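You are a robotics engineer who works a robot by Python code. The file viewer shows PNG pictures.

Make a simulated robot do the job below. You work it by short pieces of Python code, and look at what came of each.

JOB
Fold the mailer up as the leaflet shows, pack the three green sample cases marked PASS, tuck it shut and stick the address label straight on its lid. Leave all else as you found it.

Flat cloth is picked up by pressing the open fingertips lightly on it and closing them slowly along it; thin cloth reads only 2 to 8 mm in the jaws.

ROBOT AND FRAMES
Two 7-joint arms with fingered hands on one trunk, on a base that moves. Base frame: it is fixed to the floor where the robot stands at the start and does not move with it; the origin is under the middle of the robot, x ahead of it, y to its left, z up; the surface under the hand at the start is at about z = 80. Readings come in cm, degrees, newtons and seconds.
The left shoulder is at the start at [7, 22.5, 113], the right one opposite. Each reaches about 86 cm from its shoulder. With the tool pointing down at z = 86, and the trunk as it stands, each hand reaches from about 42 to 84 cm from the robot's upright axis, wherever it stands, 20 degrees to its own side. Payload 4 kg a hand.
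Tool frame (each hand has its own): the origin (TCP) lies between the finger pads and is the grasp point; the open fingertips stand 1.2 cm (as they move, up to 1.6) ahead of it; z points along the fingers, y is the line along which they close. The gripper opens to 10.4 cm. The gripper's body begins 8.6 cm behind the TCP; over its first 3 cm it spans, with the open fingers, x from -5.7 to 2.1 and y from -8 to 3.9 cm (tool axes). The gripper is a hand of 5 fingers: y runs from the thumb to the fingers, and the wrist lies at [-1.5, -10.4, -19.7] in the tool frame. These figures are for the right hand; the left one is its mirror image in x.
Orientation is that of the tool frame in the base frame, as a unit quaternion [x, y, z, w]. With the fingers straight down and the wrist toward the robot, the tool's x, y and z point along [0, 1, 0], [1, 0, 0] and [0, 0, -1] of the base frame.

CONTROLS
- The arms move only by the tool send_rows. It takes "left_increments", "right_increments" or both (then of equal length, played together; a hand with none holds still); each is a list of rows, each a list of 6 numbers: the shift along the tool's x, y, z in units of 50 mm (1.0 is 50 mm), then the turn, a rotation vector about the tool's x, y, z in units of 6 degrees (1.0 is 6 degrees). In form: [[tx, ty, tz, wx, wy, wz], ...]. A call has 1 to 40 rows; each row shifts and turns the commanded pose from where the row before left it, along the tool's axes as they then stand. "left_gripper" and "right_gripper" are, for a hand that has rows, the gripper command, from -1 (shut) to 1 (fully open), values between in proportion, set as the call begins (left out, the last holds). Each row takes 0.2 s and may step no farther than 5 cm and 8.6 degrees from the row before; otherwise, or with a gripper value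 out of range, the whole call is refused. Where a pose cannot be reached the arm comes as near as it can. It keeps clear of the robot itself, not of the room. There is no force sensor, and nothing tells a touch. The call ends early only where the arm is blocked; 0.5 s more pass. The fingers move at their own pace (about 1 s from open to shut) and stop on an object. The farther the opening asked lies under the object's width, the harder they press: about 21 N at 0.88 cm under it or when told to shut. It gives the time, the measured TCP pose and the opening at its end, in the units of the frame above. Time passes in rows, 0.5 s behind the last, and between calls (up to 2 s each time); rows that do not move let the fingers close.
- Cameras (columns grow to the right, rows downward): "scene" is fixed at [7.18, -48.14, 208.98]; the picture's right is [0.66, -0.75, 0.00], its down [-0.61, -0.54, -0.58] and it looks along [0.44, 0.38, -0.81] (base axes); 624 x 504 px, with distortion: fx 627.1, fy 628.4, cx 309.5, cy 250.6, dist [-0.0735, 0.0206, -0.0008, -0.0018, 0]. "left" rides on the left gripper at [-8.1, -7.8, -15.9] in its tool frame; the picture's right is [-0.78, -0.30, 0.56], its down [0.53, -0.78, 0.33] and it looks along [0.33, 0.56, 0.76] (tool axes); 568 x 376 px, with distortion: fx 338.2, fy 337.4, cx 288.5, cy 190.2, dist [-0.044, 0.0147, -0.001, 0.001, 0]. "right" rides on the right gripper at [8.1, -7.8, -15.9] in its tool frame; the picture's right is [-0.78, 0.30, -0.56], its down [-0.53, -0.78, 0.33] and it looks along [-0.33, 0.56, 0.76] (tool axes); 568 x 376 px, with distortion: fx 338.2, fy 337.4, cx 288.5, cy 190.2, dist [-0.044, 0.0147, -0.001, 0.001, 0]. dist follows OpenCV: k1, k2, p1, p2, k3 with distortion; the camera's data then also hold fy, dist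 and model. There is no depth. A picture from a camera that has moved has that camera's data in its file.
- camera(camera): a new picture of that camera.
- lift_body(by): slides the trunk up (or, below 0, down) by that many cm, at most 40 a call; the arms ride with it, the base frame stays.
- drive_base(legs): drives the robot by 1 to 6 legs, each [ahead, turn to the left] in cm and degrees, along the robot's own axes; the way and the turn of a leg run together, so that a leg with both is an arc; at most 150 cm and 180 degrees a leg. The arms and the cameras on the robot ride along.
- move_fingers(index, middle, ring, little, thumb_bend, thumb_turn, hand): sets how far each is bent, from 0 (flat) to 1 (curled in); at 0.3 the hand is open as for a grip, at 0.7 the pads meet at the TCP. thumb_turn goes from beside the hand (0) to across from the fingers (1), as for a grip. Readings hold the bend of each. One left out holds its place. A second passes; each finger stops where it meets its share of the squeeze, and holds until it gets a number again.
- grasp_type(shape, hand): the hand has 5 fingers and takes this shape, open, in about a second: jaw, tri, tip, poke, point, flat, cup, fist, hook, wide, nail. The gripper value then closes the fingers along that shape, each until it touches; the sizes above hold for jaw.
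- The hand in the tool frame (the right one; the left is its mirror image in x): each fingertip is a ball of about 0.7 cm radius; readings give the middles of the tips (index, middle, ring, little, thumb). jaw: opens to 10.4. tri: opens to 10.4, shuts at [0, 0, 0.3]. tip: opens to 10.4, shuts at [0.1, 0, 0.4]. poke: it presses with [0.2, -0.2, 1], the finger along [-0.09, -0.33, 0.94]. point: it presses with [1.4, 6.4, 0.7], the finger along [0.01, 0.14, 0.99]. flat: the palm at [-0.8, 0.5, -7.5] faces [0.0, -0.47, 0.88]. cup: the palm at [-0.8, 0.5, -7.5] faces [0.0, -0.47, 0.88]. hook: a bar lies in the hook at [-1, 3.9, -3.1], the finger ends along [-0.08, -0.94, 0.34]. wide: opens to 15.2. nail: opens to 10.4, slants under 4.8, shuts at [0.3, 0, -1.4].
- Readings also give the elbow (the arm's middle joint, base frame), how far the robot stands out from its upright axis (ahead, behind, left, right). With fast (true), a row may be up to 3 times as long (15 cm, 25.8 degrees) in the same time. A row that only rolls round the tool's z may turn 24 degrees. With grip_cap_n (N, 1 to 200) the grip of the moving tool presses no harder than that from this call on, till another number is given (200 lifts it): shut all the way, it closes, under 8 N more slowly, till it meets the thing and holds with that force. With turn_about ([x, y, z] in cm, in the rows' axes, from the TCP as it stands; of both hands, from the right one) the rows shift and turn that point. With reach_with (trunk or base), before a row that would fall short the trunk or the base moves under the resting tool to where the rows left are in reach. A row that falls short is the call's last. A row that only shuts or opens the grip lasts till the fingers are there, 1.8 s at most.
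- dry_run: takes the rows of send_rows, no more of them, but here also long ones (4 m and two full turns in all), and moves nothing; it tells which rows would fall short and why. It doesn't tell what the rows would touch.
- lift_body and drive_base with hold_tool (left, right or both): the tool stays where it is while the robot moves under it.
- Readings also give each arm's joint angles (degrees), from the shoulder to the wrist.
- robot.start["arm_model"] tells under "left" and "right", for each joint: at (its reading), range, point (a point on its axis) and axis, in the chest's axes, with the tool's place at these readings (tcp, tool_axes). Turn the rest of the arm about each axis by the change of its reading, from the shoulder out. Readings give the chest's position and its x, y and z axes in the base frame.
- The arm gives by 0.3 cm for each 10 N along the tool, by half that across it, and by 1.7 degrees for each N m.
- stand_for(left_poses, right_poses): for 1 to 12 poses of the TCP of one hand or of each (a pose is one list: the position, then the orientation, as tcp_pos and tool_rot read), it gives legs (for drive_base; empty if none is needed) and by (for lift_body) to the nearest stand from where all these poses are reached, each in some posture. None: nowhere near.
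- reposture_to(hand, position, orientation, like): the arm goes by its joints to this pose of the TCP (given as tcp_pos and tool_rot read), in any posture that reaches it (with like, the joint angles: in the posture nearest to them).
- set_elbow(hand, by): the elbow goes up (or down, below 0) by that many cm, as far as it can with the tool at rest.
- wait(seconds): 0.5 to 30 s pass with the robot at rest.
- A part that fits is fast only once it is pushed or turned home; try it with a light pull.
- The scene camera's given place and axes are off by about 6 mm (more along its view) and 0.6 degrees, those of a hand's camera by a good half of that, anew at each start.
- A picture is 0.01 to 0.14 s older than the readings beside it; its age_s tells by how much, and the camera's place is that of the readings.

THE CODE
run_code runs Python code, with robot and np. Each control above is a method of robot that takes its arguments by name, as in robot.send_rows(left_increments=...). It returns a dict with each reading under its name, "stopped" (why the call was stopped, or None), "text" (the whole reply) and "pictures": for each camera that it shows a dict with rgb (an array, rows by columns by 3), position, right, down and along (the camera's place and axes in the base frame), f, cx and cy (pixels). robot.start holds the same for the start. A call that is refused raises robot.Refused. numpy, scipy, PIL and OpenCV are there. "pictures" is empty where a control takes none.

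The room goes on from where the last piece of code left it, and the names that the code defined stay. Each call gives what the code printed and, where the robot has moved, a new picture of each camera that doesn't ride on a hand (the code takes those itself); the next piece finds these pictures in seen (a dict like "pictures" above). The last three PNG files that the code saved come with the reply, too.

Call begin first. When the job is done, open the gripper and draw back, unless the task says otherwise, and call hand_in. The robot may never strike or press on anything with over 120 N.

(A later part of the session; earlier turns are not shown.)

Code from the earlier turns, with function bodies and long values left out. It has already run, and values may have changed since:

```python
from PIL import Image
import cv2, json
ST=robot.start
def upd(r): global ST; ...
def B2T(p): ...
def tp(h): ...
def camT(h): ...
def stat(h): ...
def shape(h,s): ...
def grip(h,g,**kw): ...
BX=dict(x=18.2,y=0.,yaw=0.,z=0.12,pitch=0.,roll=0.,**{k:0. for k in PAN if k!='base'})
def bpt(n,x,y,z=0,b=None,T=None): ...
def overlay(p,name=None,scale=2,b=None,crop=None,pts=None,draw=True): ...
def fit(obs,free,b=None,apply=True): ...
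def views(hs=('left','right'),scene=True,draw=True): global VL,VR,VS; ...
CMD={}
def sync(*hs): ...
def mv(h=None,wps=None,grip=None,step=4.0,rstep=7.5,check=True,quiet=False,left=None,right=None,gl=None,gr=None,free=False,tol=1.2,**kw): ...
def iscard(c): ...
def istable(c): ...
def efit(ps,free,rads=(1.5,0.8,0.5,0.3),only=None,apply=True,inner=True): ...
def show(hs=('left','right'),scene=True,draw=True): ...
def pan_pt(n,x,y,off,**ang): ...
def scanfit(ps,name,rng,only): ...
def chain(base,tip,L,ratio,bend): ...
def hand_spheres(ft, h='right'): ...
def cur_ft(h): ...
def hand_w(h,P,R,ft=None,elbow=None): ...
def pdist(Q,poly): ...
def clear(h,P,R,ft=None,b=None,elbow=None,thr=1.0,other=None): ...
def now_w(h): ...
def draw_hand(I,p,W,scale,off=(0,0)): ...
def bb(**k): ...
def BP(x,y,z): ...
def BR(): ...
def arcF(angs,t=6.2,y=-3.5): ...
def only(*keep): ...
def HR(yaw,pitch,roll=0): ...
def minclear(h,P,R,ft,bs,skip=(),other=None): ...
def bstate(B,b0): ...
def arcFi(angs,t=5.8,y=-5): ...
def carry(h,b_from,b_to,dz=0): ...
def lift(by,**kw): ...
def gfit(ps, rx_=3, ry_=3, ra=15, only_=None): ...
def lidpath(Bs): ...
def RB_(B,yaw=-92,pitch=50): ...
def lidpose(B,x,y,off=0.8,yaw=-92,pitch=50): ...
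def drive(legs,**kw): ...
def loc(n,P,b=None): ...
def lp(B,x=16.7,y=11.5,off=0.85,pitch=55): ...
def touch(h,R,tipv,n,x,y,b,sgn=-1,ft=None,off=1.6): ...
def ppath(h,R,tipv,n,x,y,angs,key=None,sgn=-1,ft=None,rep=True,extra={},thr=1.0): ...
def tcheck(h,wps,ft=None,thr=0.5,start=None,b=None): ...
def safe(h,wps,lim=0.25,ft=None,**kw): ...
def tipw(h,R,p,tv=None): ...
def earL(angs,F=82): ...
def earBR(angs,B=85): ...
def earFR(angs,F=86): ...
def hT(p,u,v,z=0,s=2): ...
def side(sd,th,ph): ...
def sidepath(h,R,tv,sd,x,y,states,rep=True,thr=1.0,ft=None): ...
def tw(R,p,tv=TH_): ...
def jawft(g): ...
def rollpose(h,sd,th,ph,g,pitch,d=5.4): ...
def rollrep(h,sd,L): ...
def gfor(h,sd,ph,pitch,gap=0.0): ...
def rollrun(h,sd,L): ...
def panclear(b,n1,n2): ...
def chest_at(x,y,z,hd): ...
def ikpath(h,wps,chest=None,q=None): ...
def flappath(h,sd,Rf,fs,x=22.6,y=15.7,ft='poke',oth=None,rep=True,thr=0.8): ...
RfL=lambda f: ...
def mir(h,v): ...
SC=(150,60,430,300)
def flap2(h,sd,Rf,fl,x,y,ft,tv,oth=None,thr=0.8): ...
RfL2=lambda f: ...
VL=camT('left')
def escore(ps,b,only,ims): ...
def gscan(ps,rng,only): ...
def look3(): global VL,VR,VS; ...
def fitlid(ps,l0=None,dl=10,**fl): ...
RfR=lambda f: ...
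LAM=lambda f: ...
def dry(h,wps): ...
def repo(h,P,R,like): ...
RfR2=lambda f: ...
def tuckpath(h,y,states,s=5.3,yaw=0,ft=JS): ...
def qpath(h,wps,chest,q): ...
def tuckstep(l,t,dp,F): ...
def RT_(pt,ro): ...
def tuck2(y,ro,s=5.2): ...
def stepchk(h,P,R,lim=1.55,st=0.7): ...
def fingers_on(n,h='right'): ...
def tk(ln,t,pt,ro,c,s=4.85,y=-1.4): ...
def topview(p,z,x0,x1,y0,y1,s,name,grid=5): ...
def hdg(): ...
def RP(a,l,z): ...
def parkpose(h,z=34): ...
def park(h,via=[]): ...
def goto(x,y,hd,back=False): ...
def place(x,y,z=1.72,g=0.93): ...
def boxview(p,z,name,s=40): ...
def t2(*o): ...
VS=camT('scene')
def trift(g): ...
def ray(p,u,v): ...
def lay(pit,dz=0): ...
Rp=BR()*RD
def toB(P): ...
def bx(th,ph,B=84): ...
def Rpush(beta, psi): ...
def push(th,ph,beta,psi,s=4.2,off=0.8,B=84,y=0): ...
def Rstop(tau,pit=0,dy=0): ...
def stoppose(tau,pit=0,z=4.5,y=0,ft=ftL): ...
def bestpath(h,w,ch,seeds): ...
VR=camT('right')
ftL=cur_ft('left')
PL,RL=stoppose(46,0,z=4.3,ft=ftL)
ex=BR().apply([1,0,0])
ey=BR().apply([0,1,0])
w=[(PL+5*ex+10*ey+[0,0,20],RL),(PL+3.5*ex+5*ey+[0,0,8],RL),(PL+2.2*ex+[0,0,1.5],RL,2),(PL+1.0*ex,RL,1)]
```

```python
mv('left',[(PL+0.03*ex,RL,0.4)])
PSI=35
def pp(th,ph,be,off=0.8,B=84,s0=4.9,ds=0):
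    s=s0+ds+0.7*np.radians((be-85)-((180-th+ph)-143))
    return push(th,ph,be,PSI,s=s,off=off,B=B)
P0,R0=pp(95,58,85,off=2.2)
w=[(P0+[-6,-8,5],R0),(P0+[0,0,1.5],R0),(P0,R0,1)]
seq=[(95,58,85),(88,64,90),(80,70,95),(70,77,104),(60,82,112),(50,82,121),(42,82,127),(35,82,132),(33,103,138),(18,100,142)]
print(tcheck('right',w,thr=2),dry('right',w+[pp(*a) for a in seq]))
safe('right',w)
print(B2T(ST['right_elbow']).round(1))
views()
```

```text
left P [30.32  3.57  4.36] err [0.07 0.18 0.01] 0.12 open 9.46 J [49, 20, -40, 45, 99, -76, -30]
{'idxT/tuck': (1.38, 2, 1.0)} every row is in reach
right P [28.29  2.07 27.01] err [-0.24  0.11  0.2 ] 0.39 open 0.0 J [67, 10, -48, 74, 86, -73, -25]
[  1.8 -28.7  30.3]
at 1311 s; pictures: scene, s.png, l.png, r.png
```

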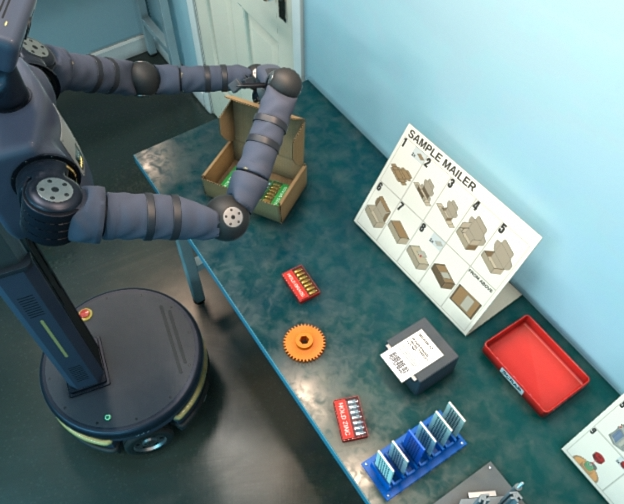

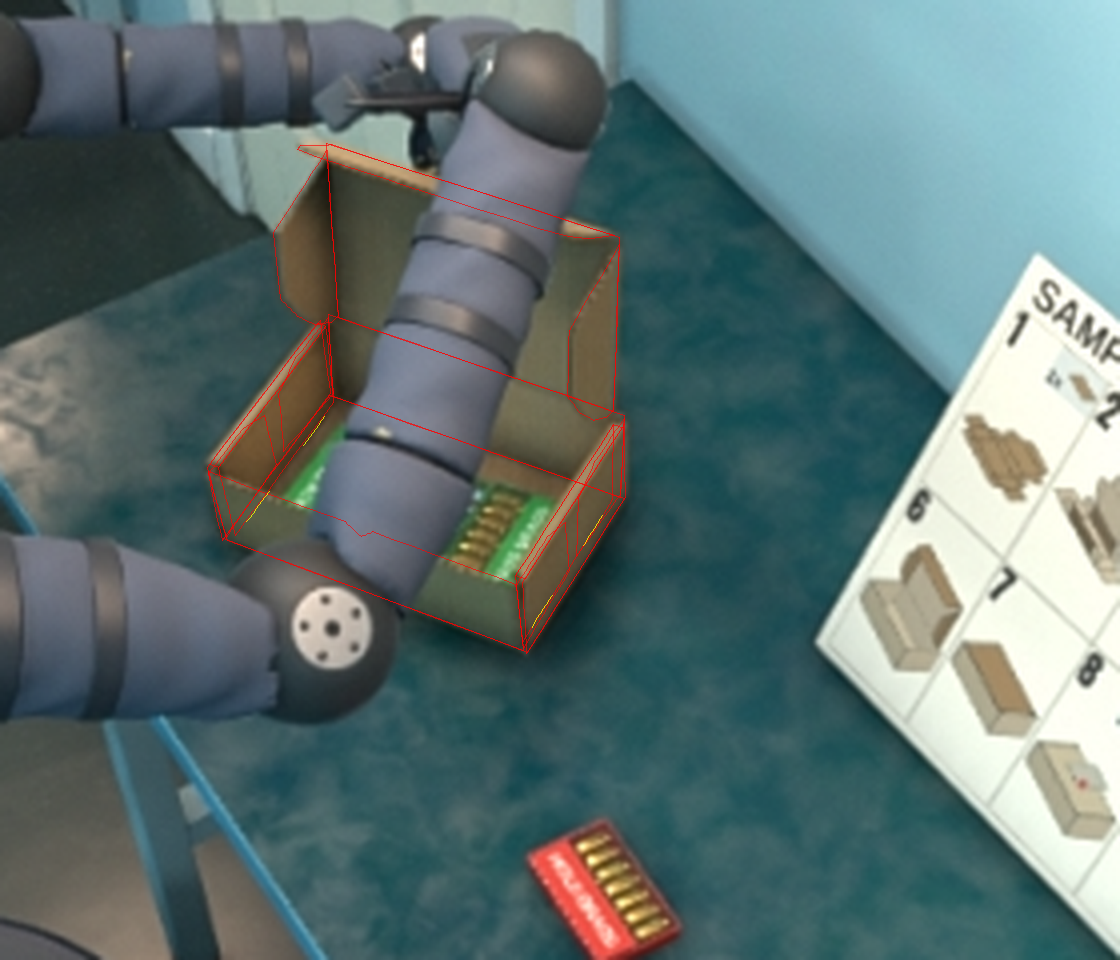

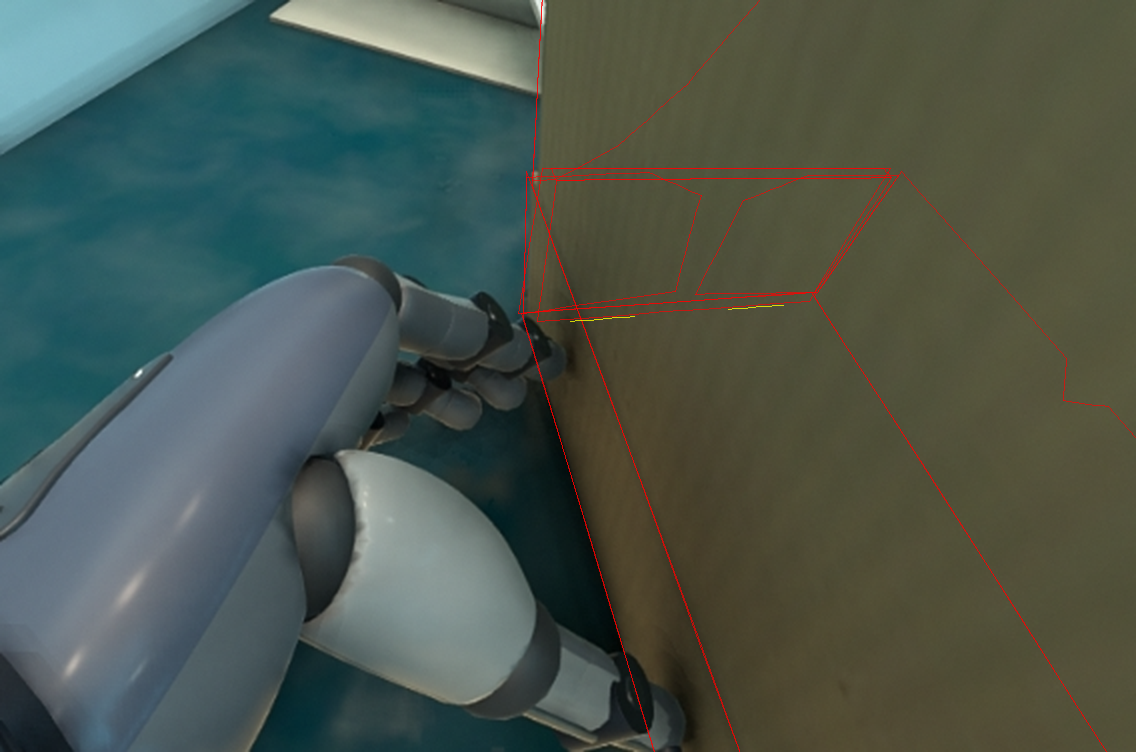

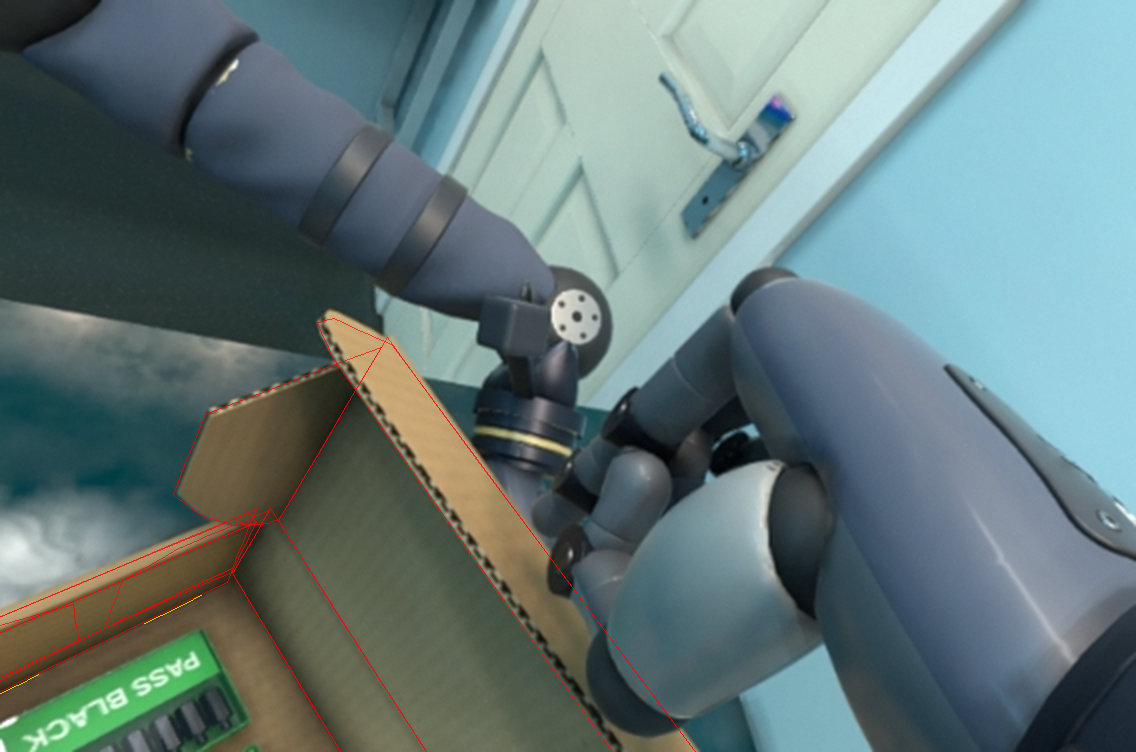

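```python
def go(seq,st=0.8,**k):
    mv('right',[pp(*a,**k)+(st,) for a in seq],tol=1.5)
    print('R err(box)',BR().inv().apply(tp('right')[0]-CMD['right'][0]).round(2),'tip',cur_ft('right')[0],'L err',BR().inv().apply(tp('left')[0]-CMD['left'][0]).round(2),cur_ft('left')[[0,4]].tolist())
    BX['lid']=180-seq[-1][0]-BX['B']; BX['tuck']=seq[-1][1]
def see():
    look3(); gscan([VS,VR,VL],{'lid':np.arange(BX['lid']-6,BX['lid']+6,1.),'tuck':np.arange(BX['tuck']-14,BX['tuck']+14,1.5)},['lid','tuck'])
    print('theta',180-BX['B']-BX['lid'])
    overlay(VS,'s.png',4,crop=SC); overlay(VL,'l.png',2); overlay(VR,'r.png',2)
go([(95,58,85),(88,64,90),(80,70,95),(70,77,104)])
see()
```

```text
right P [21.42 -2.48 21.7 ] err [-0.   -0.04  0.19] 0.46 open 0.0 J [44, 27, -42, 102, 85, -56, -37]
R err(box) [-0.02 -0.03  0.19] tip [0.27 0.18 0.42] L err [0.11 0.11 0.04] [[0.51, 5.43, 0.38], [-0.04, -5.44, 0.27]]
{'lid': 23.0, 'tuck': 82.5}
theta 73.0
at 1314 s; pictures: scene, s.png, l.png, r.png
```

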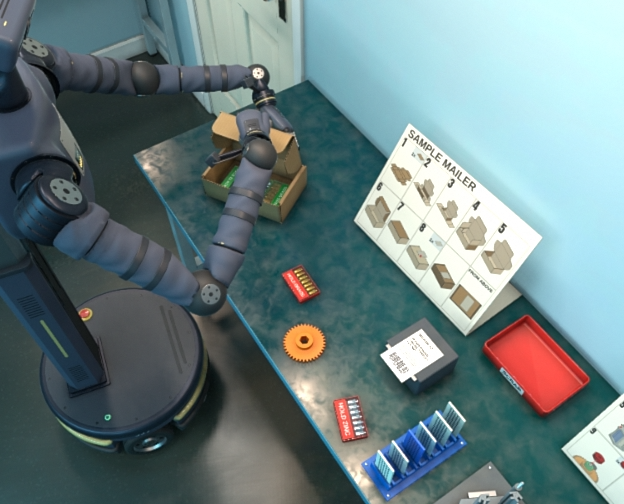

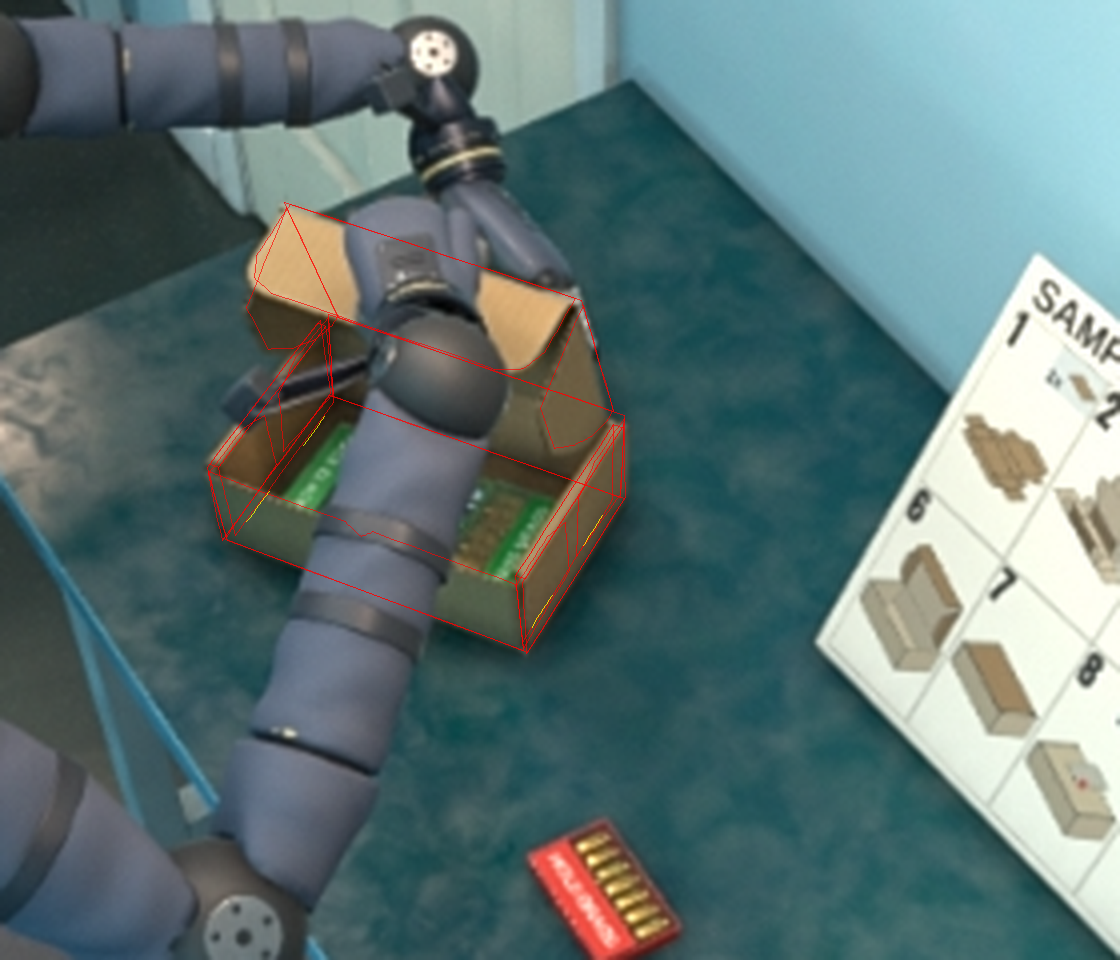

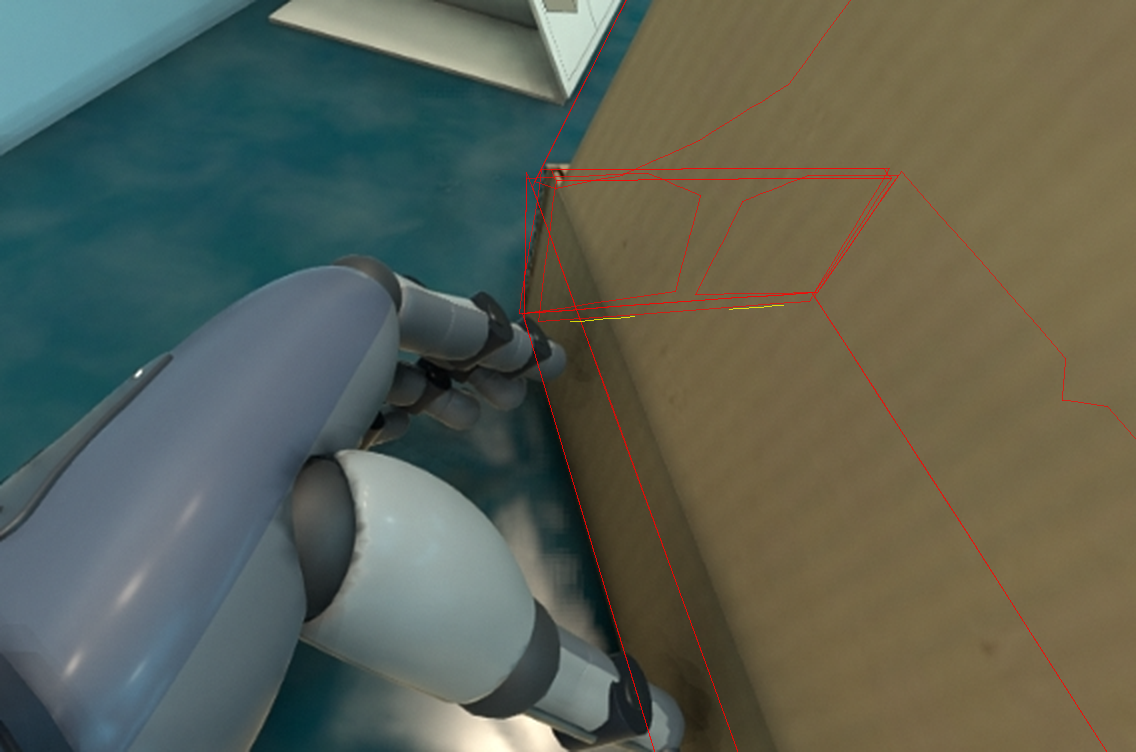

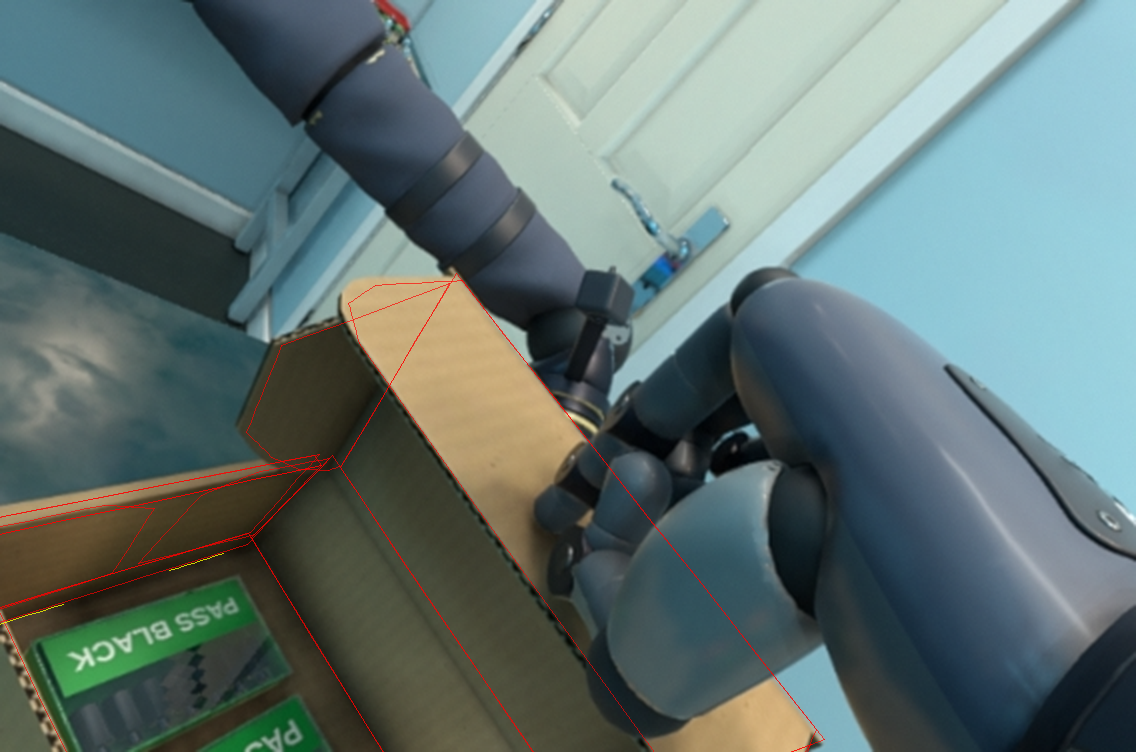

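```python
best=(-1,)
ims=[cv2.GaussianBlur(p['rgb'].astype(np.float32),(0,0),1.0) for p in (VS,VR,VL)]
for B in np.arange(86,94,1.):
    for th in np.arange(70,80,1.):
        for ph in np.arange(74,88,1.5):
            s=escore([VS,VR,VL],bx(th,ph,B),['lid','tuck','B'],ims)
            if s>best[0]: best=(s,B,th,ph)
print(best); BX.update(bx(best[2],best[3],best[1]))
gscan([VS,VR],{'fL':np.arange(78,96,1.)},['fL']); gscan([VS,VR],{'fR':np.arange(84,100,1.)},['fR'])
overlay(VR,'r.png',2); overlay(VL,'l.png',2)
Image.fromarray(VR['rgb']).crop((90,150,210,290)).resize((840,980),Image.LANCZOS).save('z.png')
```

```text
(np.float32(155.9975), np.float64(93.0), np.float64(76.0), np.float64(84.5))
{'fL': 86.0}
{'fR': 91.0}
at 1314 s; pictures: r.png, l.png, z.png
```

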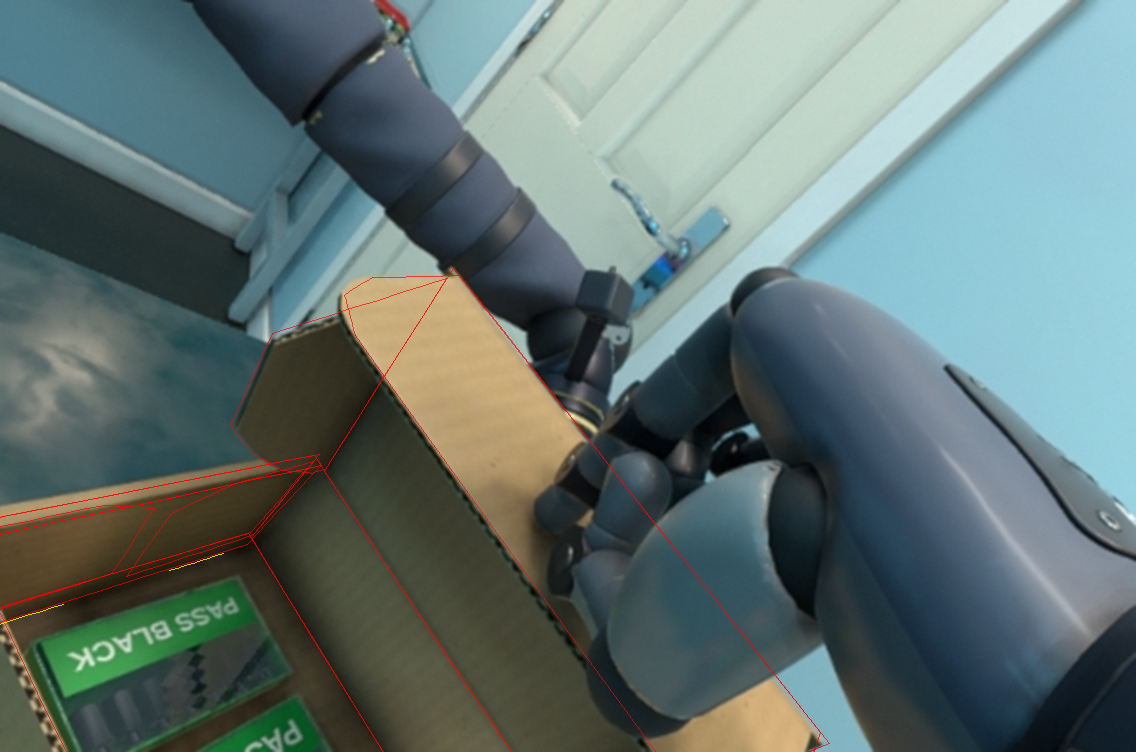

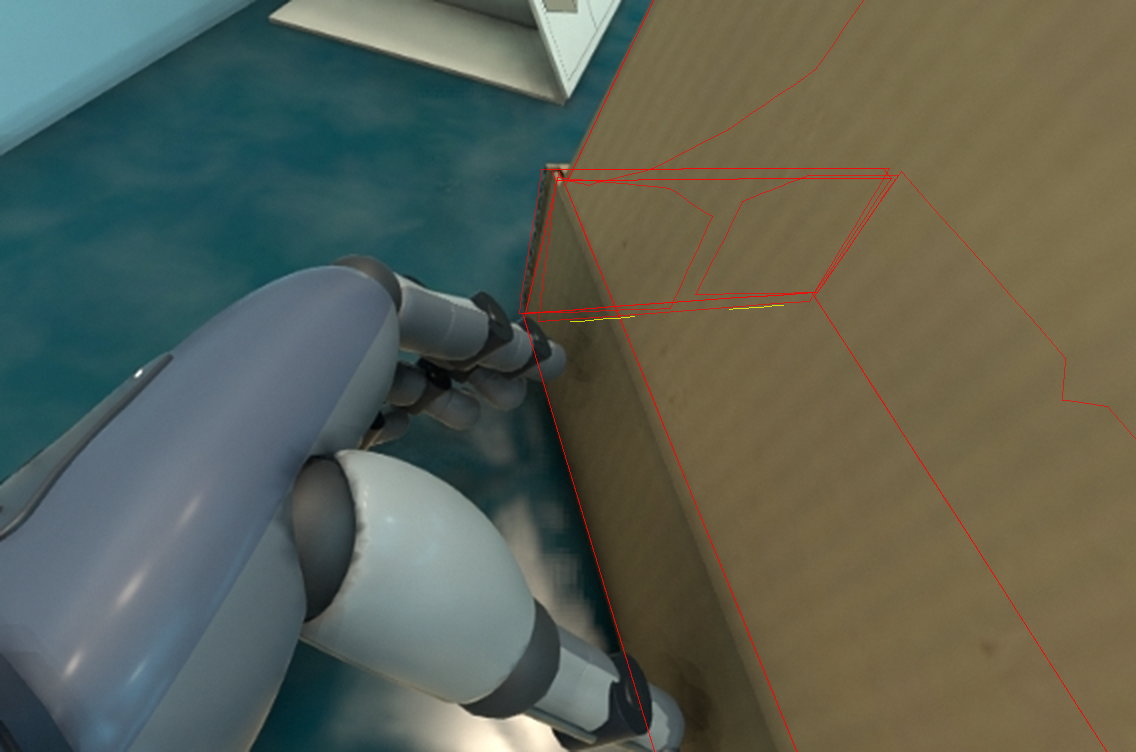

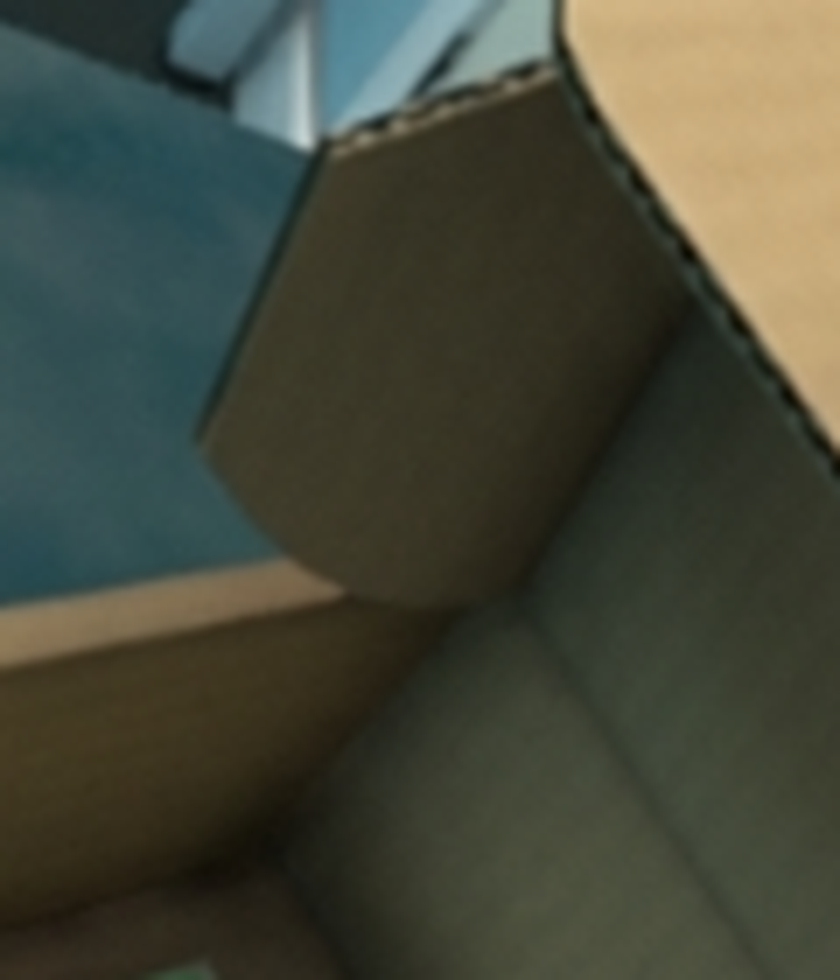

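```python
def tipT(h='right',i=0): P,R=tp(h); return P+R.apply(mir(h,cur_ft(h)[i]))
print(loc('tuck',tipT()).round(2))
def see():
    look3(); ps=[VS,VR,VL]; ims=[cv2.GaussianBlur(p['rgb'].astype(np.float32),(0,0),1.0) for p in ps]
    th0=180-BX['B']-BX['lid']; ph0=BX['tuck']; best=(-1,)
    for B in np.arange(82,94,1.5):
        for th in np.arange(th0-6,th0+8,1.):
            for ph in np.arange(ph0-12,ph0+12,2):
                b=bx(th,ph,B)
                if abs(loc('tuck',tipT(),b)[2]+0.75)>0.5: continue
                s=escore(ps,b,['lid','tuck','B'],ims)
                if s>best[0]: best=(s,B,th,ph)
    print('B,theta,phi',np.round(best,1)); BX.update(bx(best[2],best[3],best[1])); print('tip on tuck',(loc('tuck',tipT())-[29.3,0,0]).round(2),'tuck tip',toB(bpt('tuck',35.95,0)).round(2),'F top',toB(bpt('F',-14.75,5)).round(2))
    overlay(VS,'s.png',4,crop=SC); overlay(VL,'l.png',2); overlay(VR,'r.png',2)
go([(60,80,112),(50,82,121)],B=86)
see()
```

```text
[34.16  0.11 -0.58]
right P [17.84 -4.77 17.14] err [ 0.03 -0.08  0.09] 0.35 open 0.0 J [23, 32, -34, 108, 97, -44, -67]
R err(box) [-0.02 -0.08  0.09] tip [0.13 0.06 0.44] L err [0.09 0.08 0.04] [[0.51, 5.43, 0.38], [-0.04, -5.44, 0.27]]
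B,theta,phi [157.  82.  49.  74.]
tip on tuck [ 4.67 -0.12 -0.49] tuck tip [-7.11  0.   15.56] F top [-7.89  5.    7.43]
at 1317 s; pictures: scene, s.png, l.png, r.png
```

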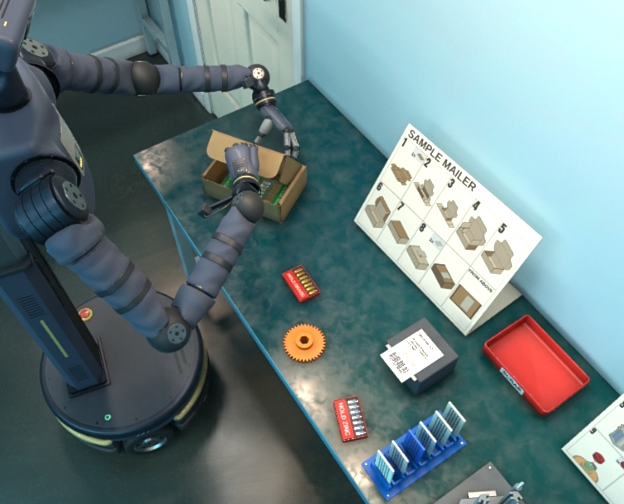

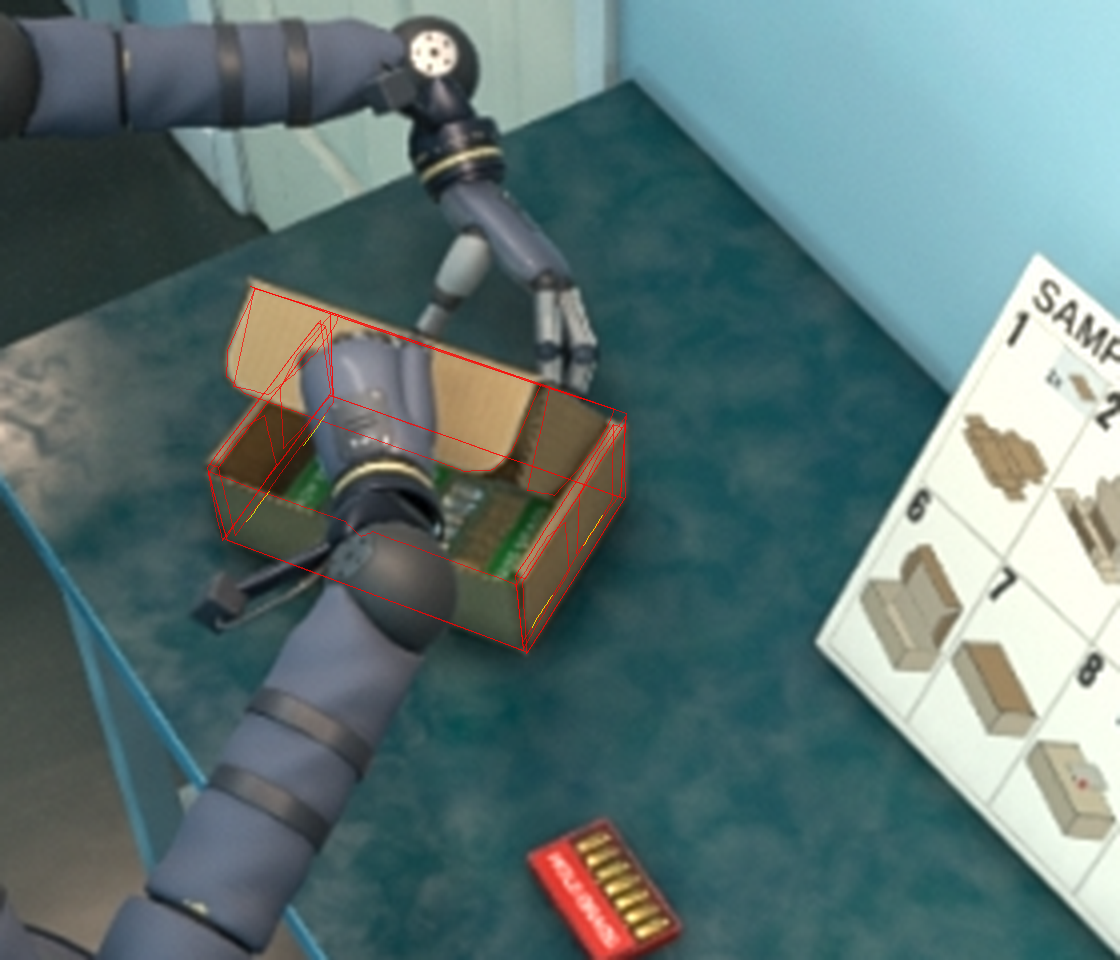

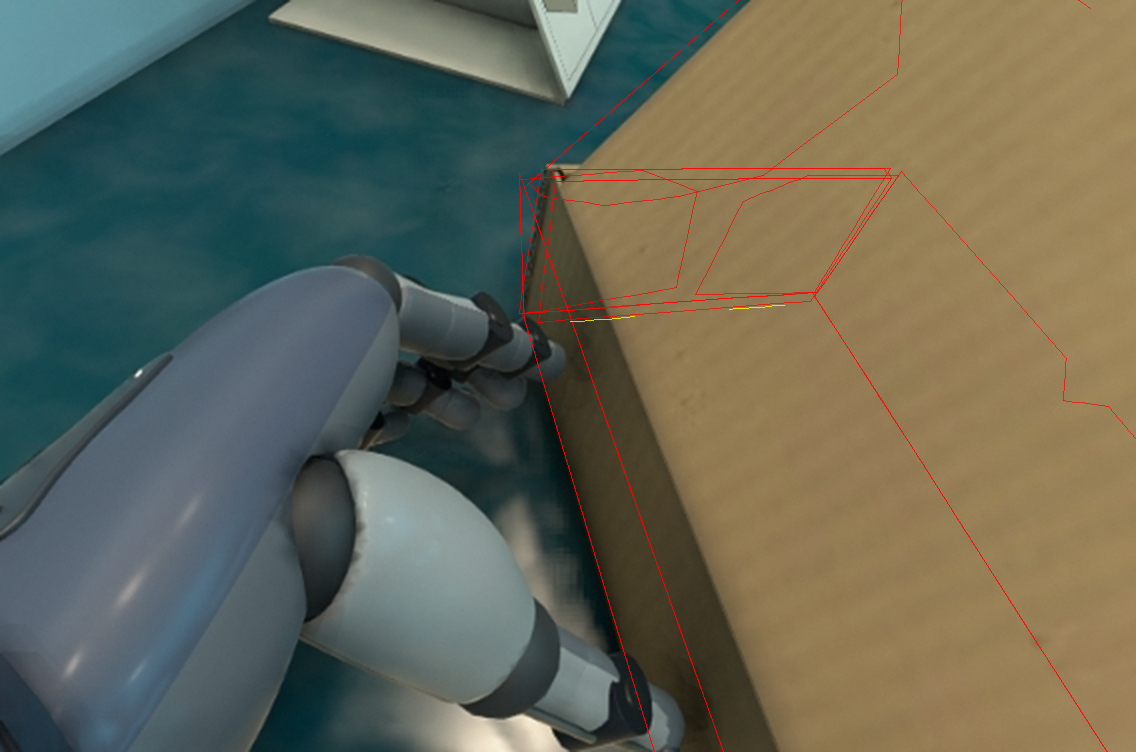

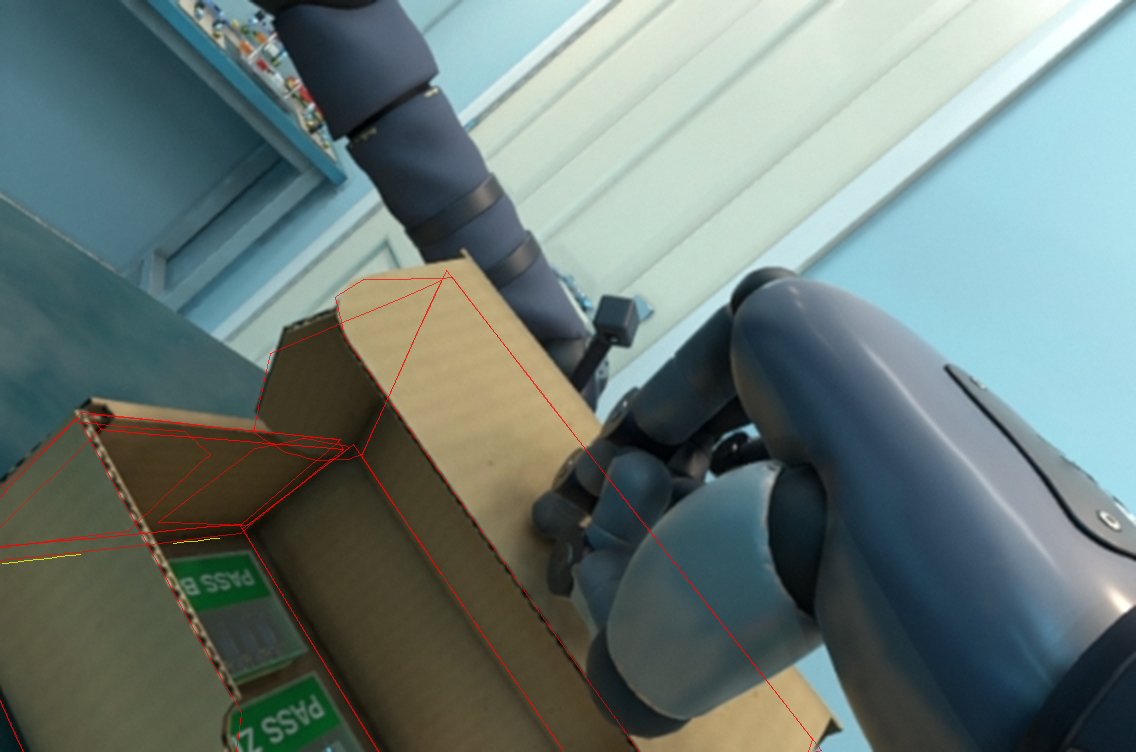

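```python
fit([(VR,'lid',29.3,10.5,464,253,2),(VR,'lid',29.3,-10.5,839,728,2),(VR,'fL',26.45,16.95,284,327,2),(VL,'lid',14.8,-10.5,565,183,2),(VS,'lid',29.3,10.5,850,518,4),(VR,'tuck',35.3,9.4,338,295,2)],['B','lid','tuck','fL'])
print('theta',180-BX['B']-BX['lid'],(loc('tuck',tipT())-[29.3,0,0]).round(2))
overlay(VR,'r.png',2); overlay(VS,'s.png',4,crop=SC)
Image.fromarray(VR['rgb']).crop((20,130,220,290)).resize((1200,960),Image.LANCZOS).save('z.png')
```

```text
{'B': np.float64(92.38), 'lid': np.float64(32.98), 'tuck': np.float64(88.78), 'fL': np.float64(86.88)} res [-0.4 -0.1  3.8  3.6 -0.4  0.2 -1.1  1.2 -0.8 -0.   2.3  1.1]
theta 54.6415652428409 [ 4.89 -0.12 -0.32]
at 1317 s; pictures: r.png, s.png, z.png
```

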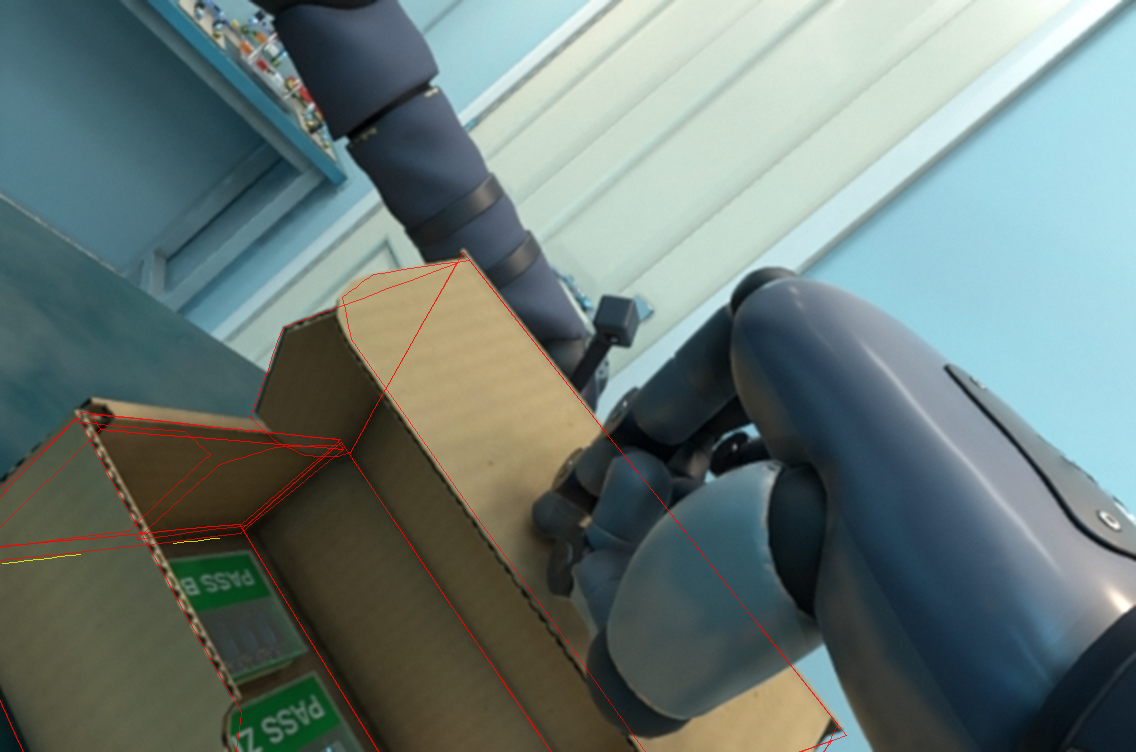

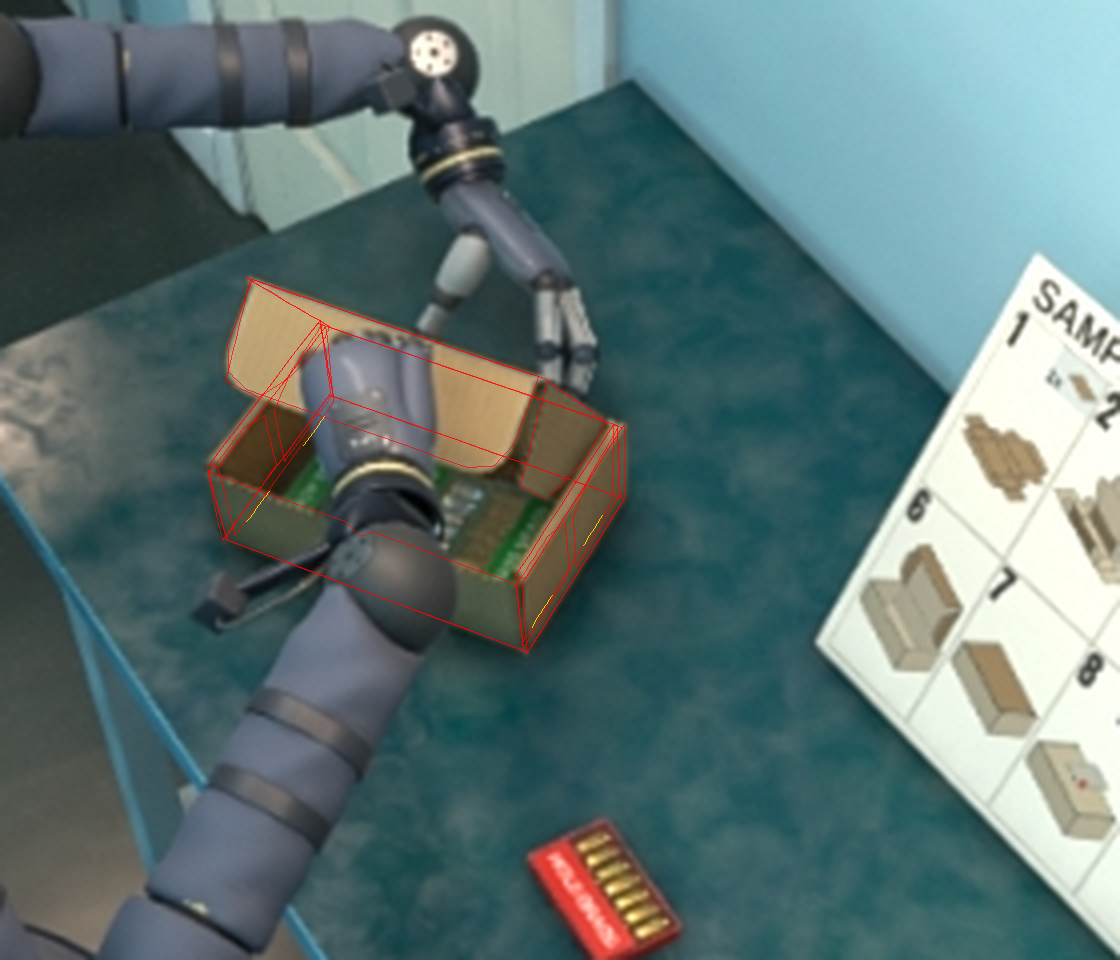

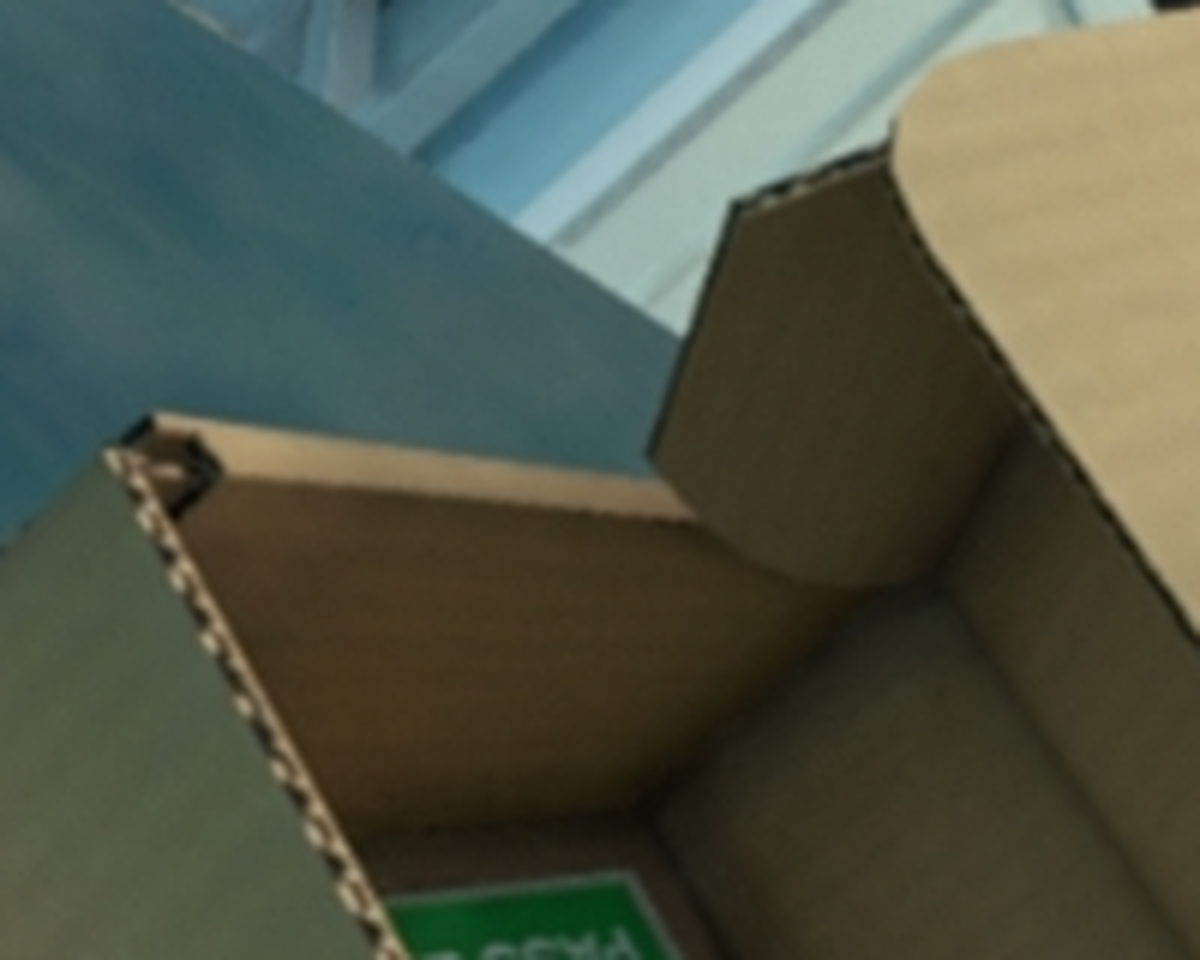

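```python
KW=dict(B=91,ds=0.3,off=0.6)
print((pp(54.6,89,121,**KW)[0]-CMD['right'][0]).round(2))
go([(46,89,127),(37,91,133)],**KW)
BX.update(bx(37,91,91))
look3(); overlay(VS,'s.png',4,crop=SC); overlay(VL,'l.png',2); overlay(VR,'r.png',2)
```

```text
[0.2  0.13 0.23]
right P [16.19 -5.74 13.05] err [ 0.02 -0.03  0.12] 0.29 open 0.0 J [10, 26, -24, 103, 111, -48, -98]
R err(box) [ 0.   -0.03  0.12] tip [ 0.19 -0.13  0.31] L err [0.12 0.12 0.04] [[0.51, 5.43, 0.38], [-0.04, -5.44, 0.27]]
at 1319 s; pictures: scene, s.png, l.png, r.png
```

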